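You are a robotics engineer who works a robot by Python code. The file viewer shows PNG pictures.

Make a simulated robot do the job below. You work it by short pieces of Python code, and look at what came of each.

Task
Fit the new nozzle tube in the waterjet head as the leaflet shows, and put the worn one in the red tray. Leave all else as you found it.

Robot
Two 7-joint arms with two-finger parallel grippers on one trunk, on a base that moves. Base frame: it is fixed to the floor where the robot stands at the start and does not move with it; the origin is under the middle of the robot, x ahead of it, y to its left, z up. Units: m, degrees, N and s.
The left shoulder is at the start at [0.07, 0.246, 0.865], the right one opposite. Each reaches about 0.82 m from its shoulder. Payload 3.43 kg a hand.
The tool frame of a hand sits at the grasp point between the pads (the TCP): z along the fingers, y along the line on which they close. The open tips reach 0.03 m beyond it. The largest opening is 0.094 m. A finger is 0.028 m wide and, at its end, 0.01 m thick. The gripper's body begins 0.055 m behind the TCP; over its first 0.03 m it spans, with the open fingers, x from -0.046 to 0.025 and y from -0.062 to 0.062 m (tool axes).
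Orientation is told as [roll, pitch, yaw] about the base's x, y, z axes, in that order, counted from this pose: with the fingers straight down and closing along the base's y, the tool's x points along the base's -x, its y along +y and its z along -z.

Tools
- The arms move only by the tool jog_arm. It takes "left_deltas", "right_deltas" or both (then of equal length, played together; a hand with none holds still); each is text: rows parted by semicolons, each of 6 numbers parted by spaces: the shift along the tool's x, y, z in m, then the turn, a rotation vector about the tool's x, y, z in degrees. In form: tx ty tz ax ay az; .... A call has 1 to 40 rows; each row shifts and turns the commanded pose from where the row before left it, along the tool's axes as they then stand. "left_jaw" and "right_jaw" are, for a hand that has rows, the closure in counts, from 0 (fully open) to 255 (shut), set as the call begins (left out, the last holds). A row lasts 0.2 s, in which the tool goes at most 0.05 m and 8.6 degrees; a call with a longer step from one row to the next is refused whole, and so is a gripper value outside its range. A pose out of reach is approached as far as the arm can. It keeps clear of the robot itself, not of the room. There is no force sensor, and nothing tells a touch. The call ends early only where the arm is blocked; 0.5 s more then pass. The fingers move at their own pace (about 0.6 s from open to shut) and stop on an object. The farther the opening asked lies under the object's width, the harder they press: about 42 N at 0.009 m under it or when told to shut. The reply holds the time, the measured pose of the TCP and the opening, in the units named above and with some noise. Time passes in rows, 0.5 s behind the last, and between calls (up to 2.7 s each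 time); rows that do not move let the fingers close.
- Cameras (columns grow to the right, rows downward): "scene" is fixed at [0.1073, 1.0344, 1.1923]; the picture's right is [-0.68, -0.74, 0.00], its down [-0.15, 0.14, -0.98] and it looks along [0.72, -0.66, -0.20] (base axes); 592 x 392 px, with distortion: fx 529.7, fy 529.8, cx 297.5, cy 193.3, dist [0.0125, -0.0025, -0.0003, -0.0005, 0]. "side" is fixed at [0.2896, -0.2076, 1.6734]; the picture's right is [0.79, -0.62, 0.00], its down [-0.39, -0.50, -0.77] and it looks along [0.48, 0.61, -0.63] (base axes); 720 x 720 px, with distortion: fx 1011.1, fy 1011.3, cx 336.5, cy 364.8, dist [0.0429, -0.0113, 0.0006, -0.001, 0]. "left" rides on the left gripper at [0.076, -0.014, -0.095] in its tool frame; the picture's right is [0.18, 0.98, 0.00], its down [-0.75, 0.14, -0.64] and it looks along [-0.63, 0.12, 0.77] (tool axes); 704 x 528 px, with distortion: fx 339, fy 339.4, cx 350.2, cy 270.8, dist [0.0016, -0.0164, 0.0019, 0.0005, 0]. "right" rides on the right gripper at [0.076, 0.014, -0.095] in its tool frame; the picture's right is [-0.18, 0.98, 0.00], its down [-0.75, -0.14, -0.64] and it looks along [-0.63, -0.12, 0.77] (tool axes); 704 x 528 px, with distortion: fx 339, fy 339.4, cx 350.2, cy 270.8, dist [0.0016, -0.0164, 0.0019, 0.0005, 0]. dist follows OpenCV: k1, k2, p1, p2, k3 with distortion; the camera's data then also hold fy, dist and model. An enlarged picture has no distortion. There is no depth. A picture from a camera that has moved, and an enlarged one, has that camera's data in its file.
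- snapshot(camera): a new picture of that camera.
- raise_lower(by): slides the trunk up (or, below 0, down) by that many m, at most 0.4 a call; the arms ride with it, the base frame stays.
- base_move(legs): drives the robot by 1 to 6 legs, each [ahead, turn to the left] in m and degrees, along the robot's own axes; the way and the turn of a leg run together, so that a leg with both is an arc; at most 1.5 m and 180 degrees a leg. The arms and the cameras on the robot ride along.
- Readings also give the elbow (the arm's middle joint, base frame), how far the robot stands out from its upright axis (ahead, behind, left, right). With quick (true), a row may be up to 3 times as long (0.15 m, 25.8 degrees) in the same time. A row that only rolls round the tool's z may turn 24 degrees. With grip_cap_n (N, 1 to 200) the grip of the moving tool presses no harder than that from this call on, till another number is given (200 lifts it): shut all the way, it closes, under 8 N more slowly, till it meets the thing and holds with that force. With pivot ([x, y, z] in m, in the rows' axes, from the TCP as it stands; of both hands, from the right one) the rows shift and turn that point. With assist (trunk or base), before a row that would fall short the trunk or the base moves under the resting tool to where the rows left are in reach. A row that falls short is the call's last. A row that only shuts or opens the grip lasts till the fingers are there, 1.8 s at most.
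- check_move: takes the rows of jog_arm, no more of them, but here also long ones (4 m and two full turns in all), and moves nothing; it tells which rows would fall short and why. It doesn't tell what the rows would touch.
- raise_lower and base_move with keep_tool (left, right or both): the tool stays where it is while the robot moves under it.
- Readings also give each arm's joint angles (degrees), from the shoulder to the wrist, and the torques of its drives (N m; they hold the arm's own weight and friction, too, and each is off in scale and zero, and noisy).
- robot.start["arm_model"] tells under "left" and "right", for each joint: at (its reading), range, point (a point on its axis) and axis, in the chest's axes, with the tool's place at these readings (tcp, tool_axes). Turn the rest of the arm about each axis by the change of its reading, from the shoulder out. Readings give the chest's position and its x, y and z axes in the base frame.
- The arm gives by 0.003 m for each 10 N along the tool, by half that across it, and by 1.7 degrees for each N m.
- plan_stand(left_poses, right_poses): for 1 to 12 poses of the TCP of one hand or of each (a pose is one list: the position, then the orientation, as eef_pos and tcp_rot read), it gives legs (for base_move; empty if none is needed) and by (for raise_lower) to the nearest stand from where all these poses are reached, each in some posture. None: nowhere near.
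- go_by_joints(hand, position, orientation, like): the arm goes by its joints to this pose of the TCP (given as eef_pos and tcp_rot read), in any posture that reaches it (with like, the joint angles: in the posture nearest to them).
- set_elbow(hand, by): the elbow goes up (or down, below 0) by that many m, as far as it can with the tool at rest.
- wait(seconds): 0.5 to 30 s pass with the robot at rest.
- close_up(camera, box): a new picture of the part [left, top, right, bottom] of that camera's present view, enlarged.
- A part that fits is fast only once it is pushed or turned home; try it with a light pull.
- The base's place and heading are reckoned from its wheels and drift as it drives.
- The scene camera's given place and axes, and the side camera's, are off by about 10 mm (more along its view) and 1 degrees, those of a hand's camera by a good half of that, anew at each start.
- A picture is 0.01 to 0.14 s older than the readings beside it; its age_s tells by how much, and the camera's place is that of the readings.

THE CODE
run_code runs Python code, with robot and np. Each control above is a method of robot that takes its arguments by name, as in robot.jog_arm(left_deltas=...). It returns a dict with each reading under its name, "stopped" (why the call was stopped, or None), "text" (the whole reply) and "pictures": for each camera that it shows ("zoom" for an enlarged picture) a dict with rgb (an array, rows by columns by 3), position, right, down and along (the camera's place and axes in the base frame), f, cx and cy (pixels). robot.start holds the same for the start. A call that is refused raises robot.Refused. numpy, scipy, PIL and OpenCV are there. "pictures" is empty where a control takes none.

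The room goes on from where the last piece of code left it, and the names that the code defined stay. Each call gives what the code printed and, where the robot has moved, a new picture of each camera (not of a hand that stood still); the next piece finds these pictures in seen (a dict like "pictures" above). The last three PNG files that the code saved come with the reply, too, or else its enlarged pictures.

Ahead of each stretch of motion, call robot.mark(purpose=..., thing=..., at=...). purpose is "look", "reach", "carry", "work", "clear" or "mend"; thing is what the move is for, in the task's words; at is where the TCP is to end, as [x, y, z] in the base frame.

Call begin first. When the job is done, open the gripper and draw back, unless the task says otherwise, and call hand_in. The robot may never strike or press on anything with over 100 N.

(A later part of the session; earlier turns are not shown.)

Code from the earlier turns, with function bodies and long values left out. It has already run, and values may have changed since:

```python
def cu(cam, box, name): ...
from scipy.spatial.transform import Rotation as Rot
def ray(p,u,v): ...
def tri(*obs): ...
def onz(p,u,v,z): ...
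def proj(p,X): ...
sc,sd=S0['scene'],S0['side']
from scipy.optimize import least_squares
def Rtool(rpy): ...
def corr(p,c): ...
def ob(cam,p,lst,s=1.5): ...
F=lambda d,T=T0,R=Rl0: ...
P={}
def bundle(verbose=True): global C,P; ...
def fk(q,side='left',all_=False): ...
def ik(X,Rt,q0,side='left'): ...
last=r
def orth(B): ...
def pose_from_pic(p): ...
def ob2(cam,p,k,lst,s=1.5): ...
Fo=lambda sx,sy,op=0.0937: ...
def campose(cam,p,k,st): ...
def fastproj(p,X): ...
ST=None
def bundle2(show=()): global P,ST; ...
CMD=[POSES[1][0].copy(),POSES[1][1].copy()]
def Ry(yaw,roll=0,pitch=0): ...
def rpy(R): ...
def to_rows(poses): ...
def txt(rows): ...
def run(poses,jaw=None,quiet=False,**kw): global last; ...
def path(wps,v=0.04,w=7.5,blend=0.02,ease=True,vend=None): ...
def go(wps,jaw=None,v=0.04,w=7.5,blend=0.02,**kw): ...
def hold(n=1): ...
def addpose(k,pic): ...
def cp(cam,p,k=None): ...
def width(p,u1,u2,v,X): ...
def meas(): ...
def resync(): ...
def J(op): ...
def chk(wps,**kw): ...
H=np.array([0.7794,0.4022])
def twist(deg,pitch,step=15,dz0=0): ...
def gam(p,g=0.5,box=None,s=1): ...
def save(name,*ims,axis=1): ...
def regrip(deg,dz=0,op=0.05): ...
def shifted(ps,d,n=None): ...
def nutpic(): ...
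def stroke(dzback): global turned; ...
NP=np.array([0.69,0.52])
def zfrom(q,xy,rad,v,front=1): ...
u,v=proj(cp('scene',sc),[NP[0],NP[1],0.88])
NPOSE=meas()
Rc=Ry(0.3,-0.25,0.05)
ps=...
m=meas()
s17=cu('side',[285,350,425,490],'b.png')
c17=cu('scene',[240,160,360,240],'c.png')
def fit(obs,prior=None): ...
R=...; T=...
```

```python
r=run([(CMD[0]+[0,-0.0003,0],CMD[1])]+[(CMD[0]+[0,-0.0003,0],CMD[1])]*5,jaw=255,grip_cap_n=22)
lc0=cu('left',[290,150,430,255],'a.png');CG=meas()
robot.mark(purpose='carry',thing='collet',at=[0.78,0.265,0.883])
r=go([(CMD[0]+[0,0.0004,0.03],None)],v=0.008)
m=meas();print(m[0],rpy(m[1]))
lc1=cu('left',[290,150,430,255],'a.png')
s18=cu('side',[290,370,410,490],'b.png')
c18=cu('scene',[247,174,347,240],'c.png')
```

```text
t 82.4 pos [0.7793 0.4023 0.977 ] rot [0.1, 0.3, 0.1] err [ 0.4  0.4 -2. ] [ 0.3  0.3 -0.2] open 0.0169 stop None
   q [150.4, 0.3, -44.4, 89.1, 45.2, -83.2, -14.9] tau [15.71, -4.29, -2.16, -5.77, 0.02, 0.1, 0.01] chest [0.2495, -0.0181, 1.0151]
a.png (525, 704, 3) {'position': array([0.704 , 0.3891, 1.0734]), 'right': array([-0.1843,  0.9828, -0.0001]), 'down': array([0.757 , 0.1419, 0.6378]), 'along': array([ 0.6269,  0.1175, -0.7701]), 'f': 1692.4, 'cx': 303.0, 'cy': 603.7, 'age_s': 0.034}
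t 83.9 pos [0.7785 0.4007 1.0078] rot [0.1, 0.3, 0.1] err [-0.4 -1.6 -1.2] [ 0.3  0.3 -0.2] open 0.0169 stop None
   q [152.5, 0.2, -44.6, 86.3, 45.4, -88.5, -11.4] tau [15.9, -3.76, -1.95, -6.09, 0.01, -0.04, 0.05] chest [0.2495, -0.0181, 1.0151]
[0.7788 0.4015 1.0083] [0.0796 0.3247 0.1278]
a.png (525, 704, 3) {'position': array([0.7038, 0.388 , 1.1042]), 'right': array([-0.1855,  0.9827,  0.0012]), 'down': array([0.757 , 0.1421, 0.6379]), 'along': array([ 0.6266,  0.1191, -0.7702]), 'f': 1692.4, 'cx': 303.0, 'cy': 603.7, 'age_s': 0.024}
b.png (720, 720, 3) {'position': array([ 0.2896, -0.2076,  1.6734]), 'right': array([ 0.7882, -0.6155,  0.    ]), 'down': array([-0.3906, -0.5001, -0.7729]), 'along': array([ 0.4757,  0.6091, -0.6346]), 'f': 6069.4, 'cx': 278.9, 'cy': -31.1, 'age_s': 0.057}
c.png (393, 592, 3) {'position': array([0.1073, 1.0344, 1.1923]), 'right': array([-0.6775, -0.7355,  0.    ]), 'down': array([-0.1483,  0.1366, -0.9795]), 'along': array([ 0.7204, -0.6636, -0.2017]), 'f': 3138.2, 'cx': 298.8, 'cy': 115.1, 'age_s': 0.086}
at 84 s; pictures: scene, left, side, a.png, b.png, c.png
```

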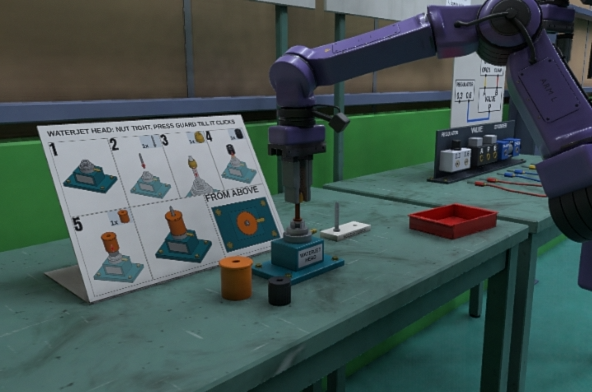

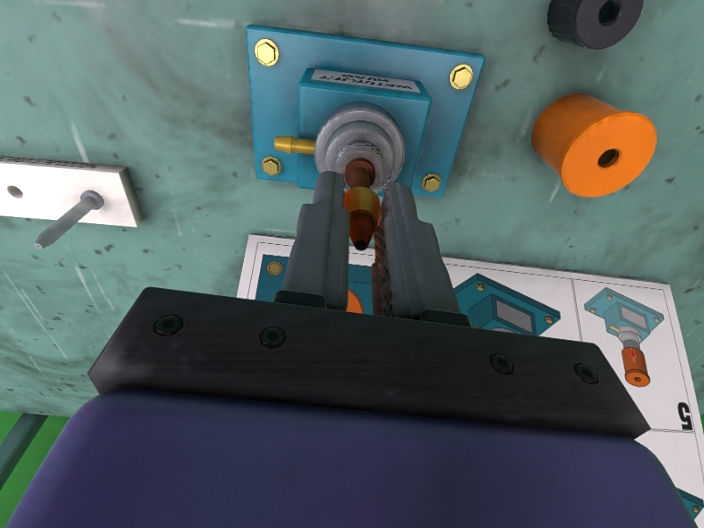

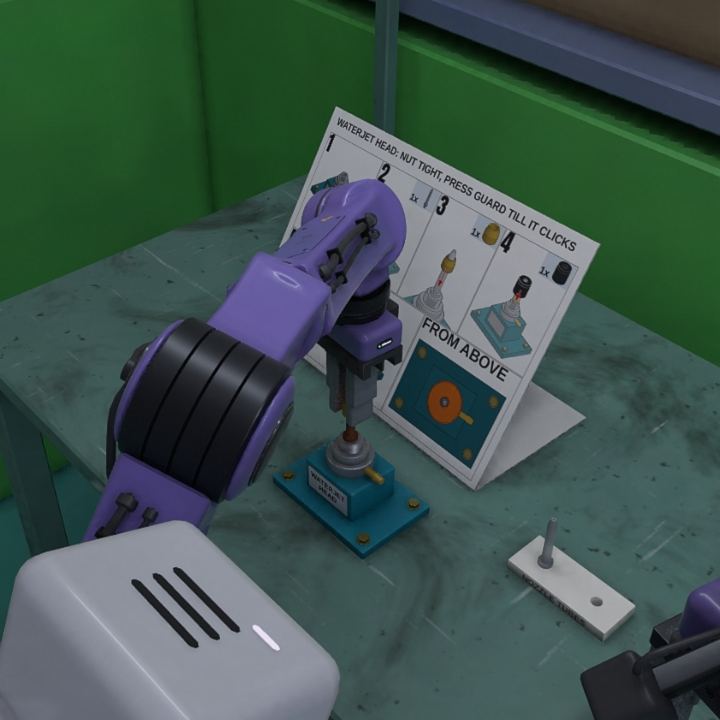

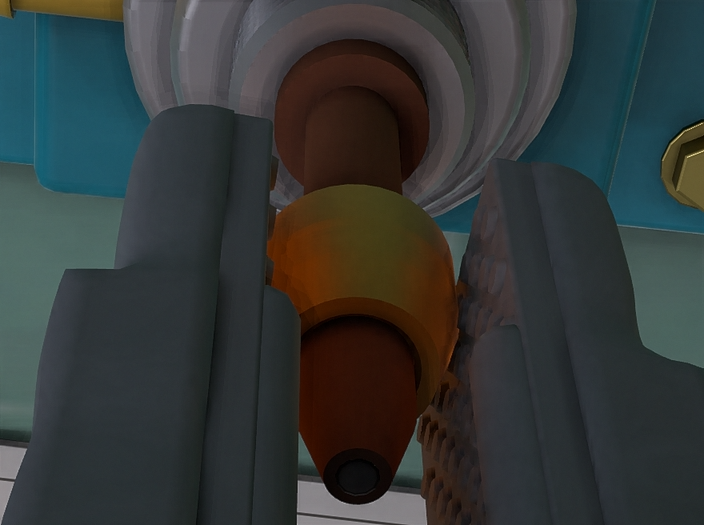

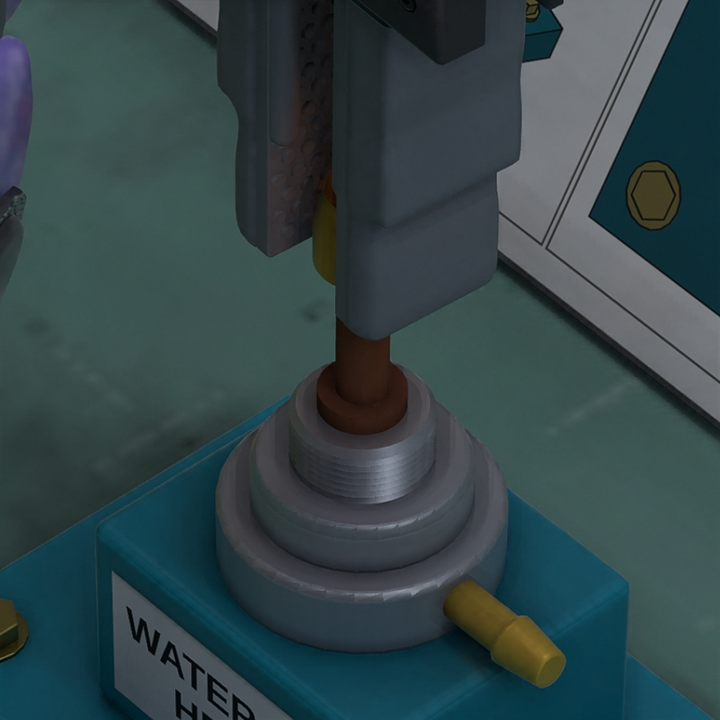

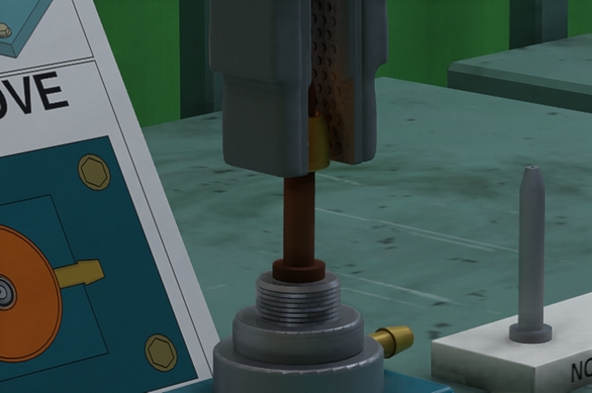

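```python
up=(CMD[0]+[0.0003,0.001,0.047],None)
for g in [(0.78,0.265),(0.81,0.265),(0.82,0.52)]:
    print(g,end=' ');chk([up,([g[0],g[1],1.03],None),([g[0],g[1],0.885],None)],v=0.04)
print('holder');chk([up,([.873,.2,1.0],None),([.873,.2,0.92],None)],v=0.04)
for g in [(0.76,-0.0),(0.78,-0.02)]:
    print(g,end=' ');chk([up,([.79,.2,1.0],None),([g[0],g[1],0.96],None),([g[0],g[1],0.93],None)],v=0.04)
    print(g,end=' ');chk([up,([.79,.2,1.0],Ry(0,-20)),([g[0],g[1],0.95],Ry(0,-45)),([g[0],g[1],0.91],None)],v=0.04)
print(last['left_elbow'])
```

```text
(0.78, 0.265) 11 every row is in reach
(0.81, 0.265) 11 every row is in reach
(0.82, 0.52) 10 every row is in reach
holder
11 every row is in reach
(0.76, -0.0) 15 every row is in reach
(0.76, -0.0) 15 every row is in reach
(0.78, -0.02) 15 every row is in reach
(0.78, -0.02) 16 every row is in reach
[0.5159, 0.2097, 1.261]
at 84 s; pictures: scene, side
```

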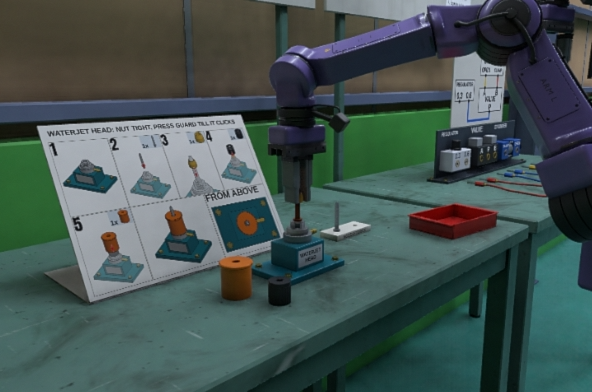

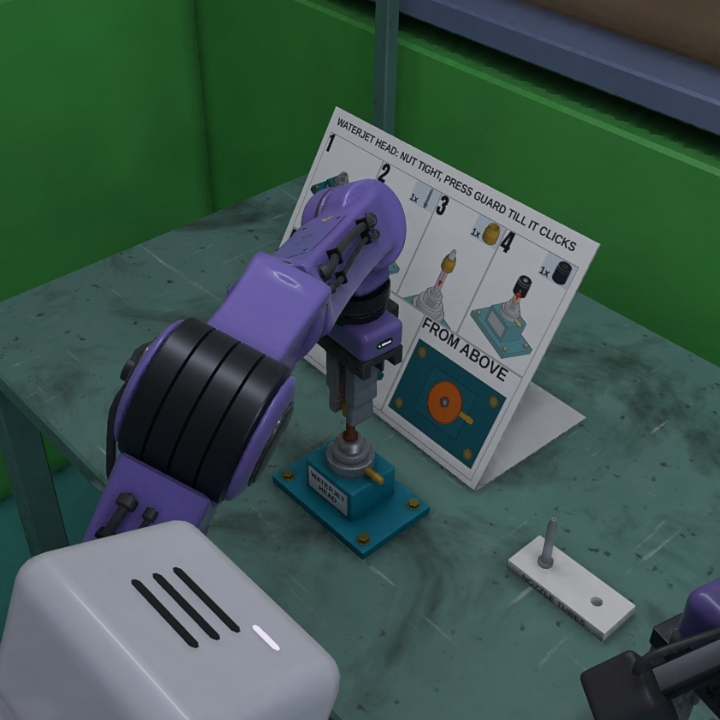

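```python
CP=np.array([0.78,0.265])
p1=path([(CMD[0]+[0.0003,0.001,0.04],None)],v=0.010)
sv=list(CMD);CMD[0],CMD[1]=p1[-2]
p2=path([(p1[-1][0]+[0,0,0.016],None),([CP[0],CP[1]+0.03,1.03],None),([CP[0],CP[1],0.96],None),([CP[0],CP[1],0.888],None)],v=0.03,blend=0.02)
CMD[0],CMD[1]=sv
ps=p1[:-1]+p2;print(np.array([p for p,_ in ps]))
r=run(ps)
m=meas();print(m[0],rpy(m[1]))
lc2=cu('left',[290,150,430,255],'a.png')
u,v=proj(cp('scene',sc),[CP[0],CP[1],0.88])
c19=cu('scene',[int(u-50),int(v-33),int(u+50),int(v+33)],'b.png')
u,v=proj(cp('side',sd),[CP[0],CP[1],0.88])
s19=cu('side',[int(u-60),int(v-60),int(u+60),int(v+60)],'c.png')
```

```text
[[0.7789 0.4024 1.0117]
 [0.779  0.4025 1.0175]
 [0.779  0.4027 1.0252]
 [0.7791 0.4029 1.0328]
 [0.7791 0.4031 1.0405]
 [0.7792 0.4032 1.0463]
 [0.7792 0.4033 1.0559]
 [0.7793 0.3923 1.0614]
 [0.7795 0.3661 1.053 ]
 [0.7797 0.3399 1.0445]
 [0.7799 0.3137 1.0361]
 [0.78   0.293  1.0217]
 [0.78   0.2811 0.9975]
 [0.78   0.2705 0.9722]
 [0.78   0.2652 0.9458]
 [0.78   0.265  0.9183]
 [0.78   0.265  0.8976]
 [0.78   0.265  0.888 ]]
t 87.8 pos [0.7808 0.264  0.8875] rot [0.0, 0.3, 0.1] err [ 0.8 -1.  -0.5] [ 0.2  0.3 -0.2] open 0.0169 stop None
   q [148.5, -12.7, -29.0, 104.6, 48.2, -65.6, -11.3] tau [16.66, -0.47, -2.73, -4.61, -0.01, 0.17, -0.08] chest [0.2495, -0.0182, 1.0149]
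[0.7803 0.2637 0.8871] [0.0152 0.2956 0.113 ]
a.png (525, 704, 3) {'position': array([0.7043, 0.2492, 0.9821]), 'right': array([-0.185 ,  0.9827,  0.0005]), 'down': array([0.7564, 0.142 , 0.6385]), 'along': array([ 0.6275,  0.1184, -0.7696]), 'f': 1692.4, 'cx': 303.0, 'cy': 603.7, 'age_s': 0.024}
b.png (393, 592, 3) {'position': array([0.1073, 1.0344, 1.1923]), 'right': array([-0.6775, -0.7355,  0.    ]), 'down': array([-0.1483,  0.1366, -0.9795]), 'along': array([ 0.7204, -0.6636, -0.2017]), 'f': 3135.6, 'cx': -3.0, 'cy': -68.2, 'age_s': 0.119}
c.png (720, 720, 3) {'position': array([ 0.2896, -0.2076,  1.6734]), 'right': array([ 0.7882, -0.6155,  0.    ]), 'down': array([-0.3906, -0.5001, -0.7729]), 'along': array([ 0.4757,  0.6091, -0.6346]), 'f': 6073.7, 'cx': -224.9, 'cy': -785.5, 'age_s': 0.091}
at 88 s; pictures: scene, left, side, a.png, b.png, c.png
```

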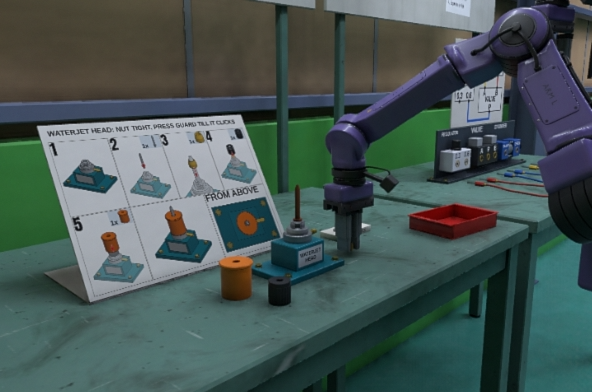

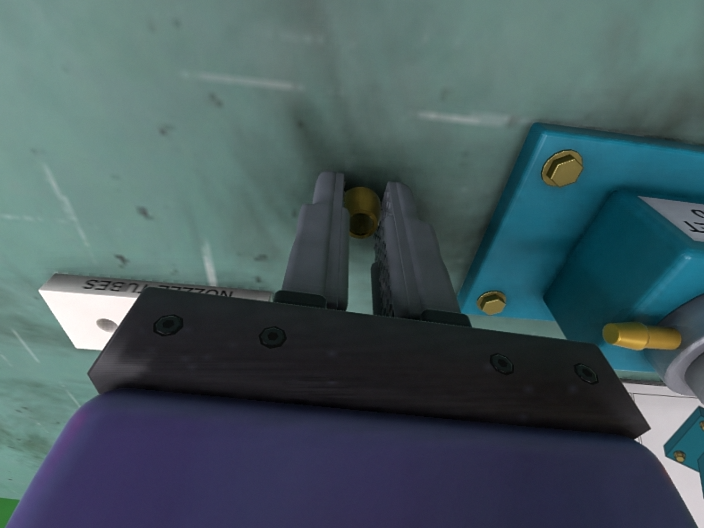

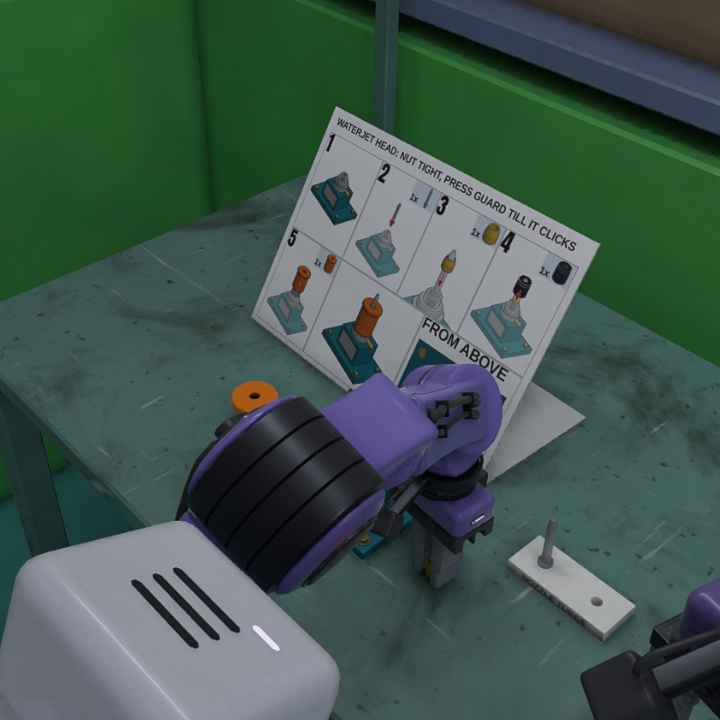

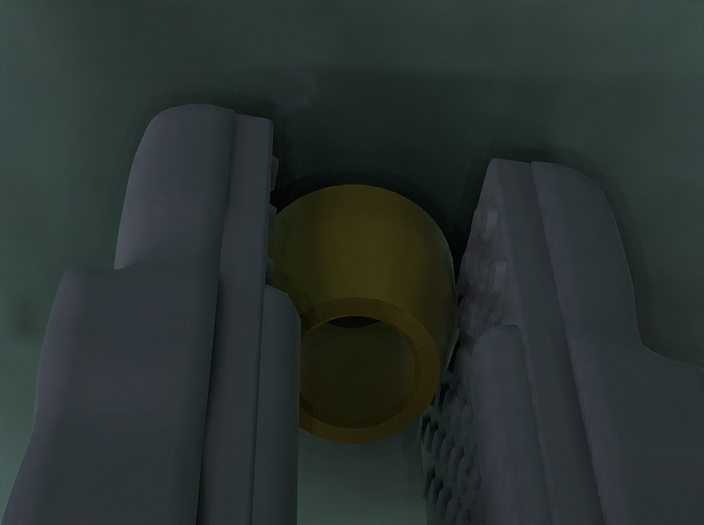

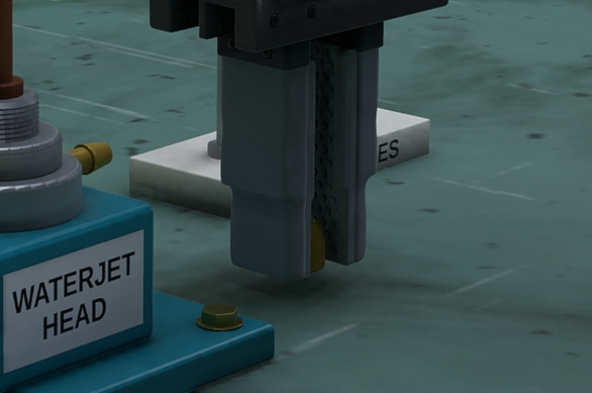

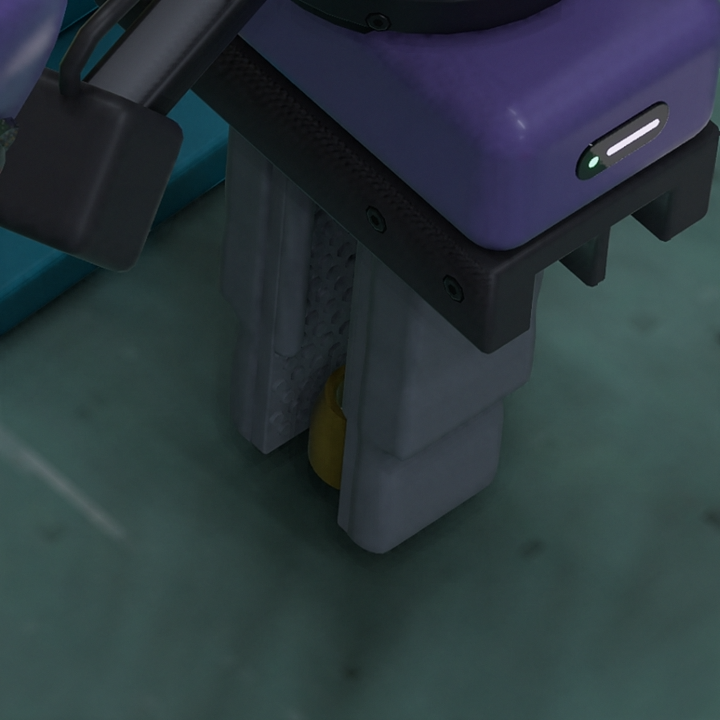

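```python
r=run([(CMD[0]-[0,0,0.003],CMD[1]),(CMD[0]-[0,0,0.0044],CMD[1])])
robot.mark(purpose='clear',thing='collet',at=[CP[0],CP[1],0.95])
r=run(hold(1),jaw=J(0.034))
CPOSE=meas();CCMD=CMD[0].copy();print(CPOSE[0],rpy(CPOSE[1]))
lc3=cu('left',[290,150,430,255],'a.png')
robot.mark(purpose='reach',thing='worn nozzle tube',at=[H[0],H[1],0.995])
Rc=Ry(0.2,-0.25,-0.2)
ps=path([([CP[0],CP[1],0.96],None),([CP[0],CP[1]+.04,1.054],Rc),([H[0]-.0005,H[1],1.054],None),([H[0]-.0005,H[1],0.9965],None)],v=0.03,blend=0.015)
print(np.array([p for p,_ in ps]))
r=run(ps)
m=meas();print(m[0],rpy(m[1]))
s20=cu('side',[285,330,425,470],'b.png')
c20=cu('scene',[240,150,360,230],'c.png')
```

```text
t 88.7 pos [0.7799 0.2634 0.8831] rot [0.0, 0.3, 0.1] err [-0.1 -1.6 -0.5] [ 0.2  0.3 -0.2] open 0.0169 stop None
   q [148.1, -12.5, -28.9, 104.9, 48.1, -64.8, -11.8] tau [16.13, -0.52, -2.81, -4.7, -0.03, 0.19, -0.06] chest [0.2495, -0.0182, 1.0149]
t 89.2 pos [0.7788 0.2648 0.8824] rot [0.0, 0.3, 0.1] err [-1.2 -0.2 -1.2] [ 0.2  0.3 -0.2] open 0.0339 stop None
   q [148.1, -12.5, -29.0, 104.8, 48.1, -64.9, -11.7] tau [16.72, -0.68, -2.61, -4.94, 0.03, 0.06, -0.01] chest [0.2494, -0.0182, 1.0149]
[0.7792 0.2652 0.8827] [-0.0165  0.3751  0.1688]
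a.png (525, 704, 3) {'position': array([0.7045, 0.2513, 0.9787]), 'right': array([-0.1869,  0.9824, -0.0001]), 'down': array([0.7579, 0.1442, 0.6363]), 'along': array([ 0.6251,  0.1188, -0.7715]), 'f': 1692.4, 'cx': 303.0, 'cy': 603.7, 'age_s': 0.03}
[[0.78   0.265  0.8932]
 [0.78   0.265  0.9136]
 [0.78   0.265  0.941 ]
 [0.78   0.2685 0.9676]
 [0.78   0.2789 0.9928]
 [0.78   0.2896 1.0179]
 [0.78   0.3004 1.0429]
 [0.7798 0.3204 1.054 ]
 [0.7795 0.3477 1.054 ]
 [0.7792 0.375  1.054 ]
 [0.7789 0.3985 1.0502]
 [0.7789 0.4022 1.0265]
 [0.7789 0.4022 1.0061]
 [0.7789 0.4022 0.9965]]
t 92.4 pos [0.7781 0.4014 0.9936] rot [0.1, 0.0, 0.0] err [-0.8 -0.8 -2.9] [ 0.3  0.2 -0.2] open 0.0339 stop None
   q [153.6, 1.7, -42.4, 88.1, 41.7, -84.8, -11.6] tau [14.75, -4.49, -1.62, -5.74, -0.05, 0.18, -0.08] chest [0.25, -0.0206, 1.0138]
[0.7783 0.4021 0.994 ] [ 0.1232 -0.0377  0.0847]
b.png (720, 720, 3) {'position': array([ 0.2896, -0.2076,  1.6734]), 'right': array([ 0.7882, -0.6155,  0.    ]), 'down': array([-0.3906, -0.5001, -0.7729]), 'along': array([ 0.4757,  0.6091, -0.6346]), 'f': 5199.2, 'cx': 264.8, 'cy': 179.1, 'age_s': 0.061}
c.png (393, 592, 3) {'position': array([0.1073, 1.0344, 1.1923]), 'right': array([-0.6775, -0.7355,  0.    ]), 'down': array([-0.1483,  0.1366, -0.9795]), 'along': array([ 0.7204, -0.6636, -0.2017]), 'f': 2597.7, 'cx': 283.6, 'cy': 212.2, 'age_s': 0.089}
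at 92 s; pictures: scene, left, side, a.png, b.png, c.png
```

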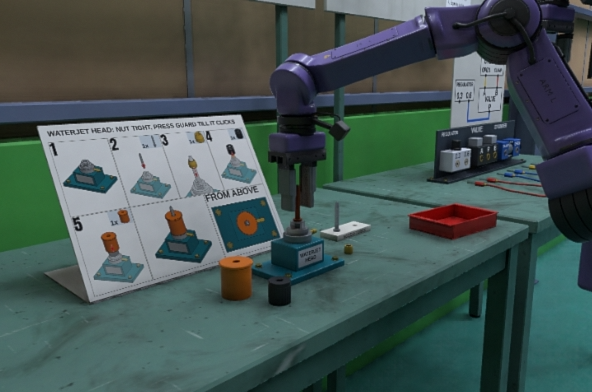

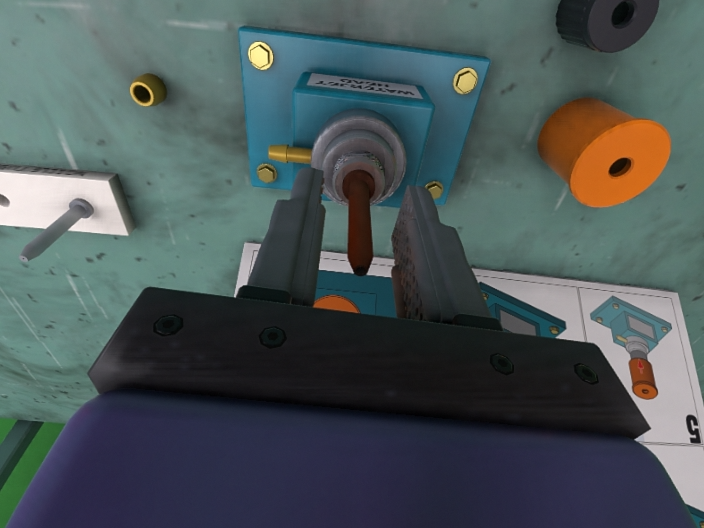

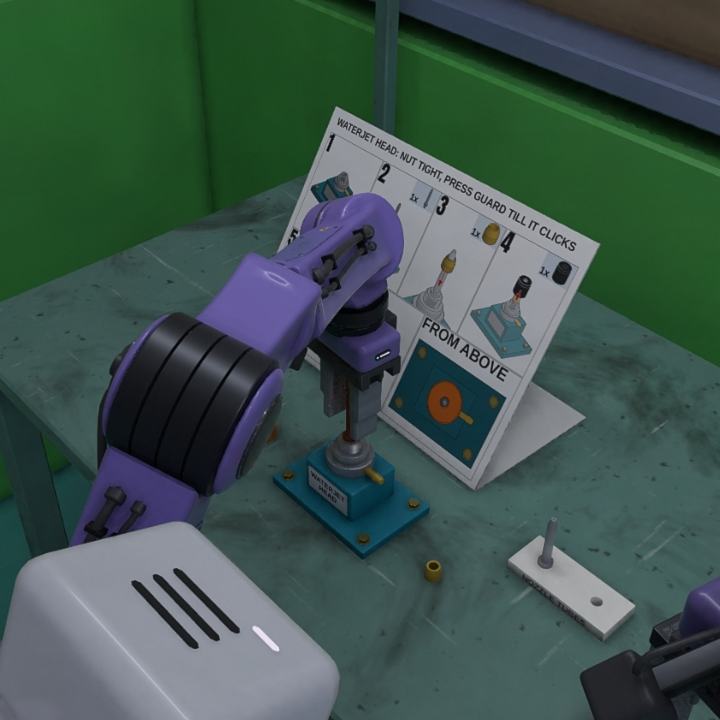

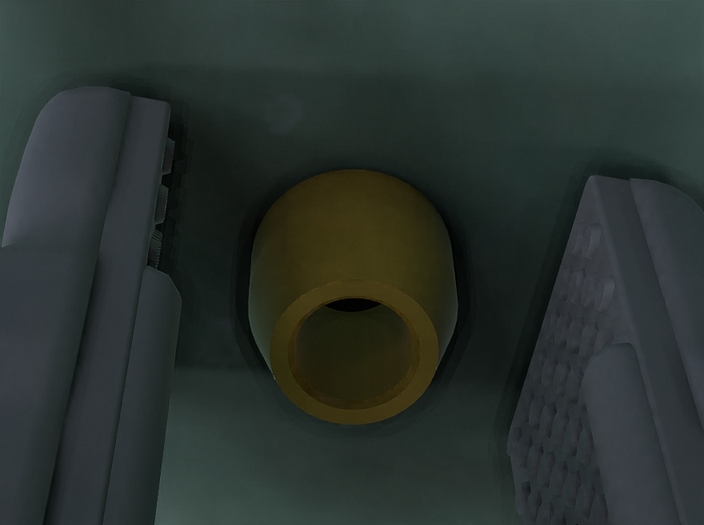

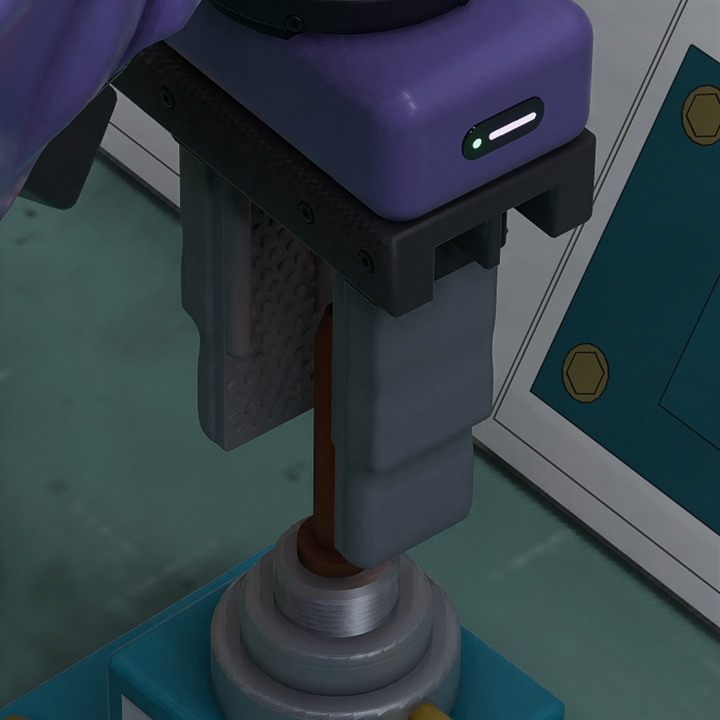

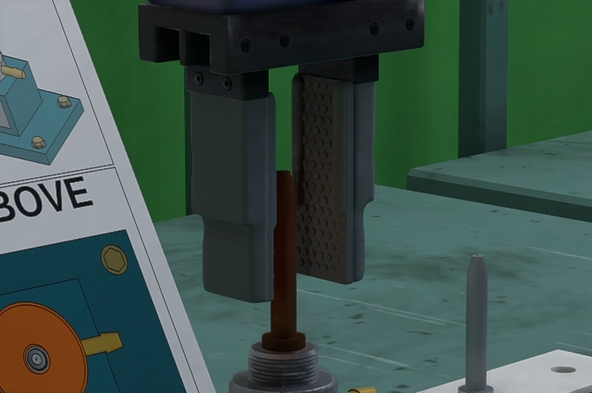

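```python
T,R=fit([('side',s20,[('Tw1',366,261),('Tw2',307,212),('Tw3',167,97)],1.5),('scene',c20,[('Tw4',245,46),('Tw3',284,41),('Tw2',374,29),('Tw1',410,24)],1.5),('left',seen['left'],[('b2',260,56.5),('b1',466,81.5),('b3',266,175),('tip',361,271.5)],0.8)])
d=np.r_[H-T[:2],0];print(d)
r=run([(CMD[0]+d,CMD[1])]*6,jaw=255,grip_cap_n=25)
WG=meas();print(WG[0],rpy(WG[1]))
lw0=cu('left',[270,150,450,285],'a.png')
robot.mark(purpose='carry',thing='worn nozzle tube',at=[0.76,0.0,0.90])
r=go([(CMD[0]+[0,0.0004,0.024],None)],v=0.008)
m=meas();print(m[0],rpy(m[1]))
lw1=cu('left',[270,100,450,235],'a.png')
s21=cu('side',[290,370,410,490],'b.png')
c21=cu('scene',[247,174,347,240],'c.png')
```

```text
fit [0.7785 0.4023 0.9946] [ 0.0713 -0.0128  0.0462] res [ 0.2  0.3  1.  -0.5  0.2 -0.4  0.2 -0.1 -0.1  0.   0.2  0.1  0.8  0.3  0.5  0.4  0.6  0.6  0.2  0.8 -0.5 -0.1  0.3  0.6 -0.3  0.  -0.4 -1.4]
[ 0.0009 -0.0001  0.    ]
t 94.5 pos [0.7799 0.4012 0.995 ] rot [0.0, 0.0, 0.0] err [ 0.1 -0.9 -1.5] [ 0.2  0.2 -0.2] open 0.0086 stop None
   q [153.4, 1.9, -42.3, 87.6, 41.7, -85.1, -11.3] tau [14.6, -3.86, -1.64, -5.98, -0.01, 0.11, -0.01] chest [0.2499, -0.021, 1.0138]
[0.7801 0.4017 0.9951] [ 0.0382 -0.0108 -0.0023]
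a.png (525, 704, 3) {'position': array([0.7043, 0.3881, 1.0902]), 'right': array([-0.1827,  0.9831,  0.0003]), 'down': array([0.7532, 0.1398, 0.6428]), 'along': array([ 0.6319,  0.1176, -0.7661]), 'f': 1316.3, 'cx': 313.9, 'cy': 469.5, 'age_s': 0.02}
t 96.1 pos [0.7809 0.402  1.0198] rot [0.1, 0.0, 0.0] err [ 1.1 -0.5 -0.7] [ 0.3  0.2 -0.2] open 0.0086 stop None
   q [154.9, 2.0, -42.4, 84.9, 42.2, -89.8, -8.4] tau [15.17, -4.0, -1.35, -6.3, 0.09, 0.01, 0.05] chest [0.25, -0.0209, 1.0138]
[0.7804 0.4022 1.0194] [0.1203 0.0224 0.0442]
a.png (525, 704, 3) {'position': array([0.704 , 0.388 , 1.1141]), 'right': array([-0.1843,  0.9829,  0.0016]), 'down': array([0.7537, 0.1403, 0.642 ]), 'along': array([ 0.6308,  0.1195, -0.7666]), 'f': 1312.0, 'cx': 314.2, 'cy': 663.1, 'age_s': 0.027}
b.png (720, 720, 3) {'position': array([ 0.2896, -0.2076,  1.6734]), 'right': array([ 0.7882, -0.6155,  0.    ]), 'down': array([-0.3906, -0.5001, -0.7729]), 'along': array([ 0.4757,  0.6091, -0.6346]), 'f': 6069.4, 'cx': 278.9, 'cy': -31.1, 'age_s': 0.094}
c.png (393, 592, 3) {'position': array([0.1073, 1.0344, 1.1923]), 'right': array([-0.6775, -0.7355,  0.    ]), 'down': array([-0.1483,  0.1366, -0.9795]), 'along': array([ 0.7204, -0.6636, -0.2017]), 'f': 3138.2, 'cx': 298.8, 'cy': 115.1, 'age_s': 0.122}
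at 96 s; pictures: scene, left, side, a.png, b.png, c.png
```

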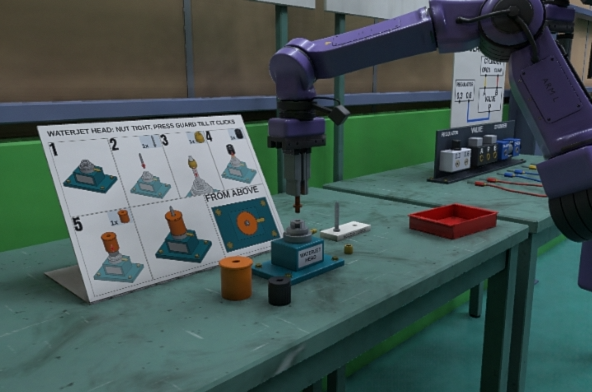

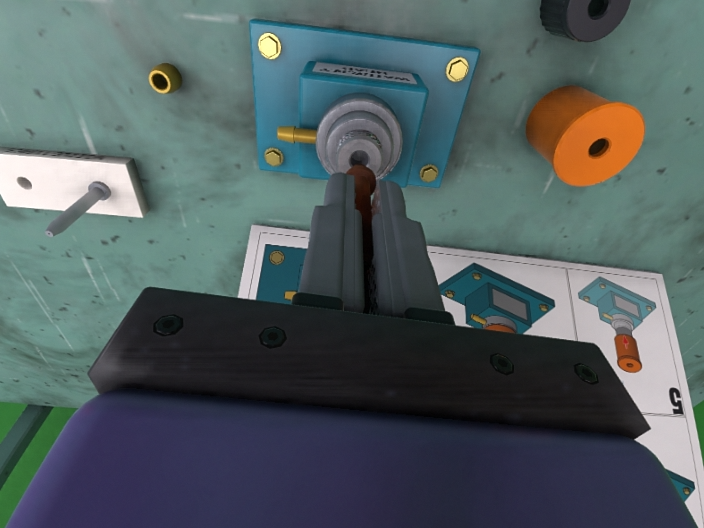

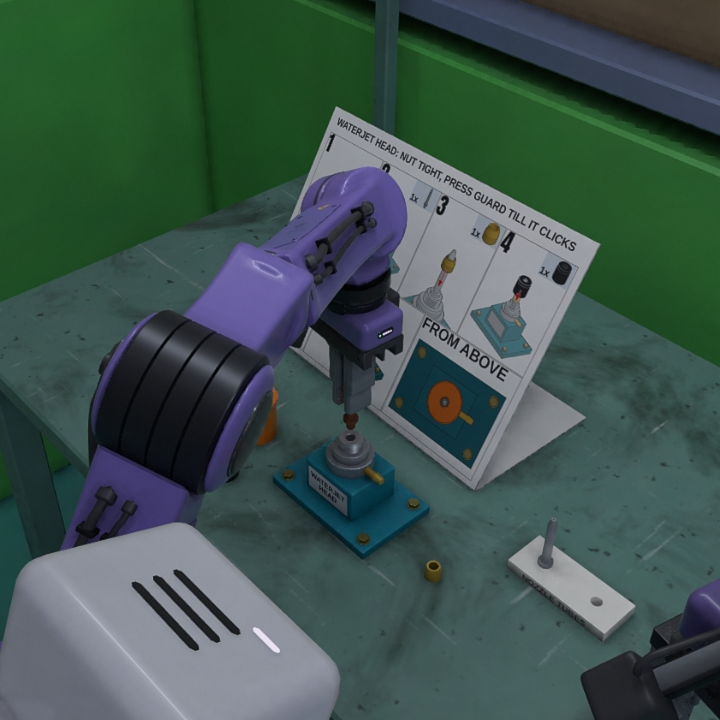

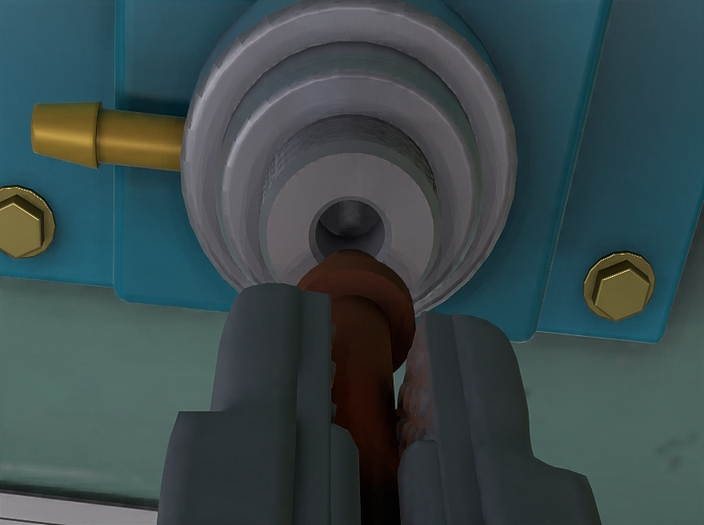

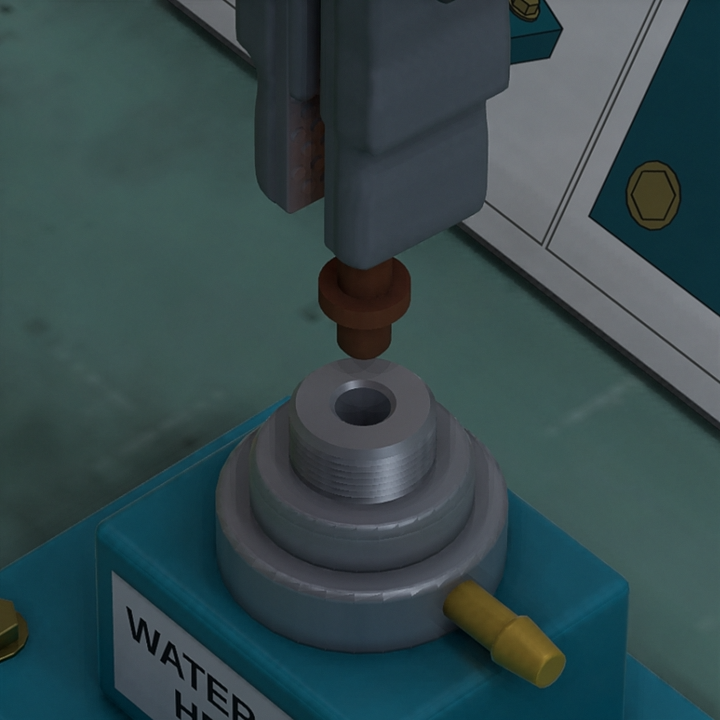

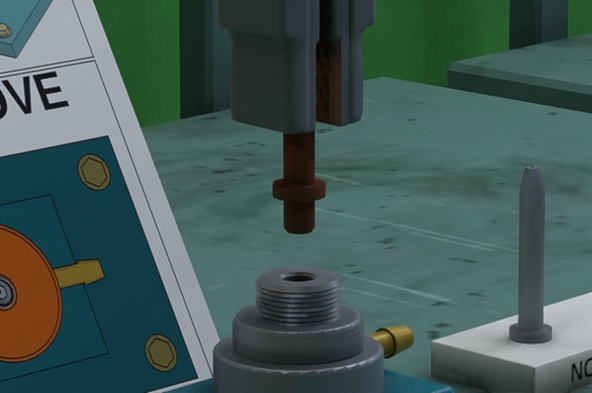

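```python
def Rt(yaw,tilt): return Rot.from_euler('z',yaw,degrees=True).as_matrix()@Rtool([0,-tilt,0])
Rtray=Rt(-45,45);print(Rtray[:,2],Rtray[:,0])
end=np.array([0.768,-0.068,0.859]);Ttray=end-0.063*Rtray[:,2];print(Ttray)
ps=path([([0.78,0.37,1.035],None),([0.77,0.15,1.0],Rt(-28,26)),(Ttray+[0,0.015,0.05],Rtray),(Ttray+[0,0,0.002],None)],v=0.035,blend=0.025)
print(np.array([np.r_[p,p+0.063*r_[:,2]] for p,r_ in ps]))
print(robot.check_move(left_deltas=txt(to_rows(ps)))['text'])
print(P['tr1'],P['tr2'],P['tr3'],P['tr4'])
```

```text
[ 0.5    -0.5    -0.7071] [-0.5     0.5    -0.7071]
[ 0.7365 -0.0365  0.9035]
[[ 0.7799  0.3915  1.0254  0.7801  0.3912  0.9624]
 [ 0.7797  0.3674  1.0327  0.7802  0.3671  0.9697]
 [ 0.7783  0.3337  1.0292  0.7831  0.3321  0.9664]
 [ 0.7768  0.2996  1.0238  0.7857  0.2966  0.9615]
 [ 0.7753  0.2656  1.0184  0.7881  0.2607  0.9569]
 [ 0.7737  0.2316  1.013   0.7902  0.2246  0.9526]
 [ 0.7722  0.1976  1.0076  0.7922  0.1883  0.9486]
 [ 0.7704  0.1636  1.002   0.7936  0.1517  0.9447]
 [ 0.7661  0.1303  0.9947  0.7918  0.1153  0.9391]
 [ 0.7598  0.0976  0.9858  0.7872  0.079   0.9323]
 [ 0.7534  0.0649  0.977   0.7824  0.0427  0.9256]
 [ 0.747   0.0322  0.9681  0.7772  0.0064  0.9192]
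 [ 0.7406 -0.0005  0.9592  0.7717 -0.0297  0.9129]
 [ 0.7368 -0.0241  0.9406  0.7683 -0.0556  0.8961]
 [ 0.7365 -0.0329  0.9171  0.768  -0.0644  0.8725]
 [ 0.7365 -0.0365  0.9055  0.768  -0.068   0.861 ]]
left hand would fall short: row 7, 8, 9, 10, 11, 12, 13, 14 (row 7: the arm would meet the robot's body; short by 0.019 m and 3.0 degrees; another posture of the arm reaches the last pose; with assist the robot looks for a place from which the rows are in reach)
[0.8063 0.0363 0.8848] [0.6871 0.043  0.8849] [ 0.6764 -0.142   0.8848] [ 0.7951 -0.1501  0.8848]
at 96 s; pictures: scene, side
```

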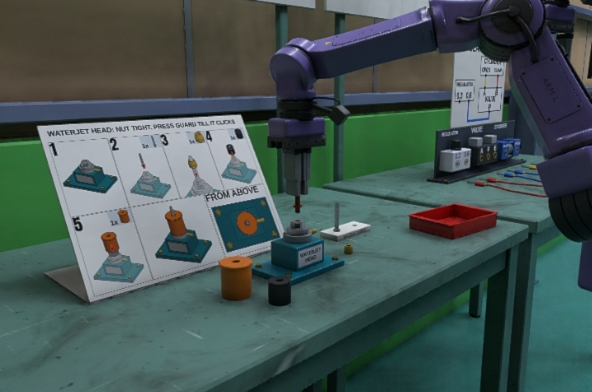

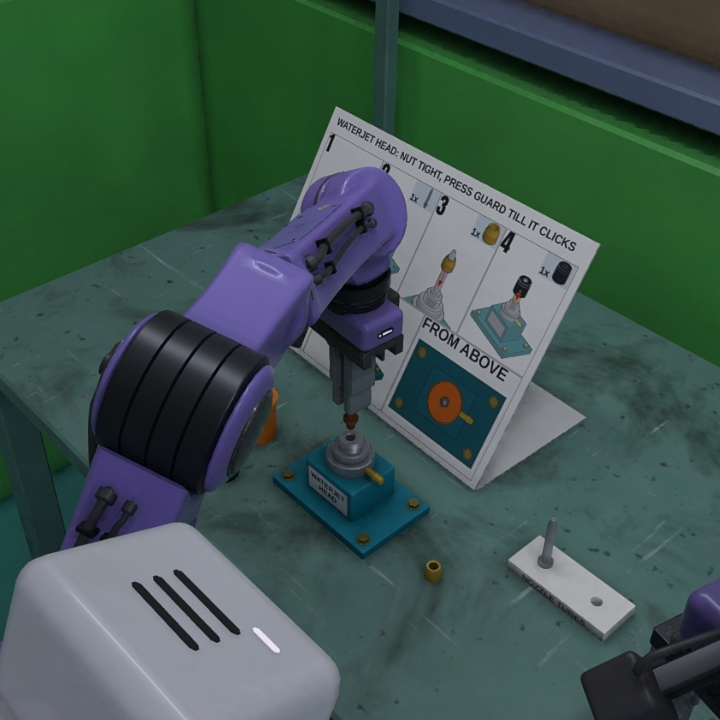

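```python
def tray_path(yaw,tilt,end,mid,f=0.5):
    Rtr=Rt(yaw,tilt);Tt=np.array(end)-0.063*Rtr[:,2]
    return path([([0.785,0.37,1.03],None),(mid,Rt(yaw*0.6,tilt*f)),(Tt+[0.005,0.015,0.045],Rtr),(Tt+[0,0,0.002],None)],v=0.035,blend=0.025)
for yaw,tilt,end,mid,f in [(-45,45,[.775,-.068,.859],[.81,.15,.99],.4),(-70,45,[.775,-.085,.859],[.81,.15,.99],.4),(-90,45,[.765,-.09,.859],[.81,.15,.99],.4),(-70,35,[.775,-.08,.859],[.81,.15,.99],.3),(-90,45,[.765,-.09,.859],[.80,.15,.98],.55),(-60,40,[.775,-.08,.859],[.80,.15,.98],.5)]:
    ps=tray_path(yaw,tilt,end,mid,f);print(yaw,tilt,len(ps),robot.check_move(left_deltas=txt(to_rows(ps)))['text'][:150])
```

```text
-45 45 17 every row is in reach
-70 45 17 every row is in reach
-90 45 18 every row is in reach
-70 35 17 every row is in reach
-90 45 18 every row is in reach
-60 40 17 left hand would fall short: row 12, 13, 14 (row 12: the arm would meet the robot's body; short by 0.028 m and 5.0 degrees; another posture of the arm
at 96 s; pictures: scene, side
```

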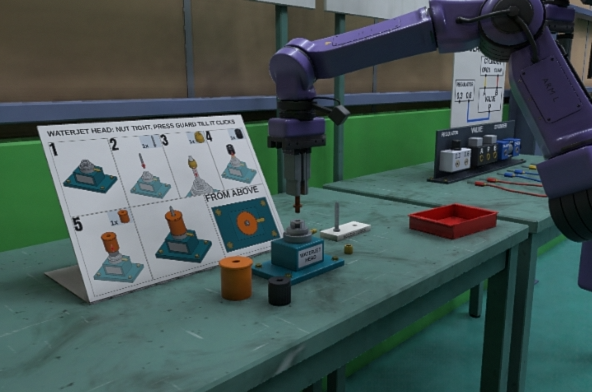

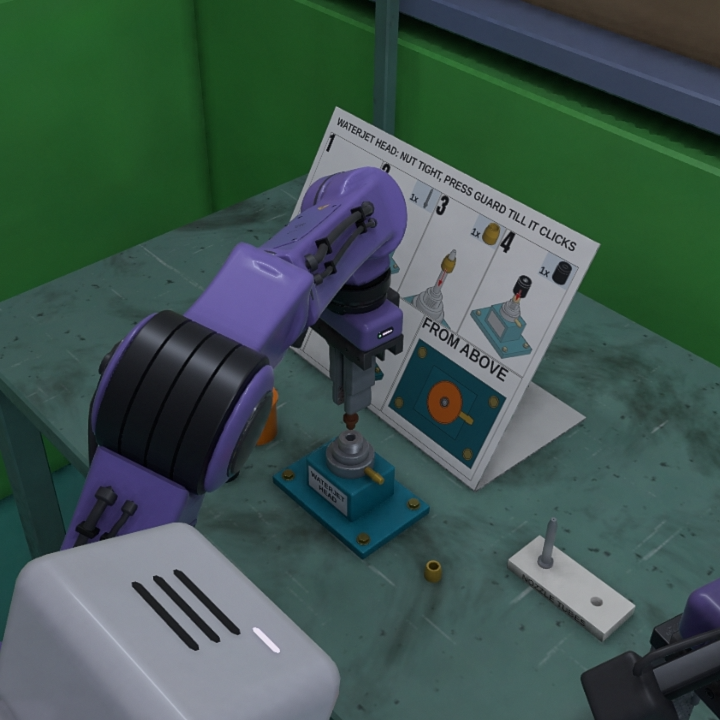

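```python
ps=tray_path(-45,45,[.775,-.068,.859],[.81,.15,.99],.4)
r=run(ps)
m=meas();print(m[0],rpy(m[1]),m[0]+0.063*m[1][:,2])
rr=cu('right',[350,70,560,228],'a.png')
c22=cu('scene',[390,170,530,270],'b.png')
```

```text
t 100.6 pos [ 0.7425 -0.0378  0.9047] rot [-0.2, -45.0, -45.0] err [-1.  -1.3 -0.8] [-0.1  0.1 -0.1] open 0.0086 stop None
   q [162.3, 6.6, 22.3, 128.3, -25.5, 6.8, 1.9] tau [12.14, 1.69, 1.51, -4.71, -0.05, 0.93, -0.05] chest [0.25, -0.0211, 1.0136]
[ 0.7424 -0.0376  0.9045] [ -0.2236 -44.9606 -44.91  ] [ 0.7738 -0.0692  0.8599]
a.png (525, 704, 3) {'position': array([ 0.5177, -0.1035,  1.3224]), 'right': array([0.3369, 0.9415, 0.0003]), 'down': array([ 0.7222, -0.2586,  0.6415]), 'along': array([ 0.604 , -0.216 , -0.7672]), 'f': 1110.6, 'cx': 5.6, 'cy': 664.9, 'age_s': 0.021}
b.png (393, 592, 3) {'position': array([0.1073, 1.0344, 1.1923]), 'right': array([-0.6775, -0.7355,  0.    ]), 'down': array([-0.1483,  0.1366, -0.9795]), 'along': array([ 0.7204, -0.6636, -0.2017]), 'f': 2080.8, 'cx': -341.6, 'cy': 91.3, 'age_s': 0.062}
at 101 s; pictures: scene, left, side, a.png, b.png
```

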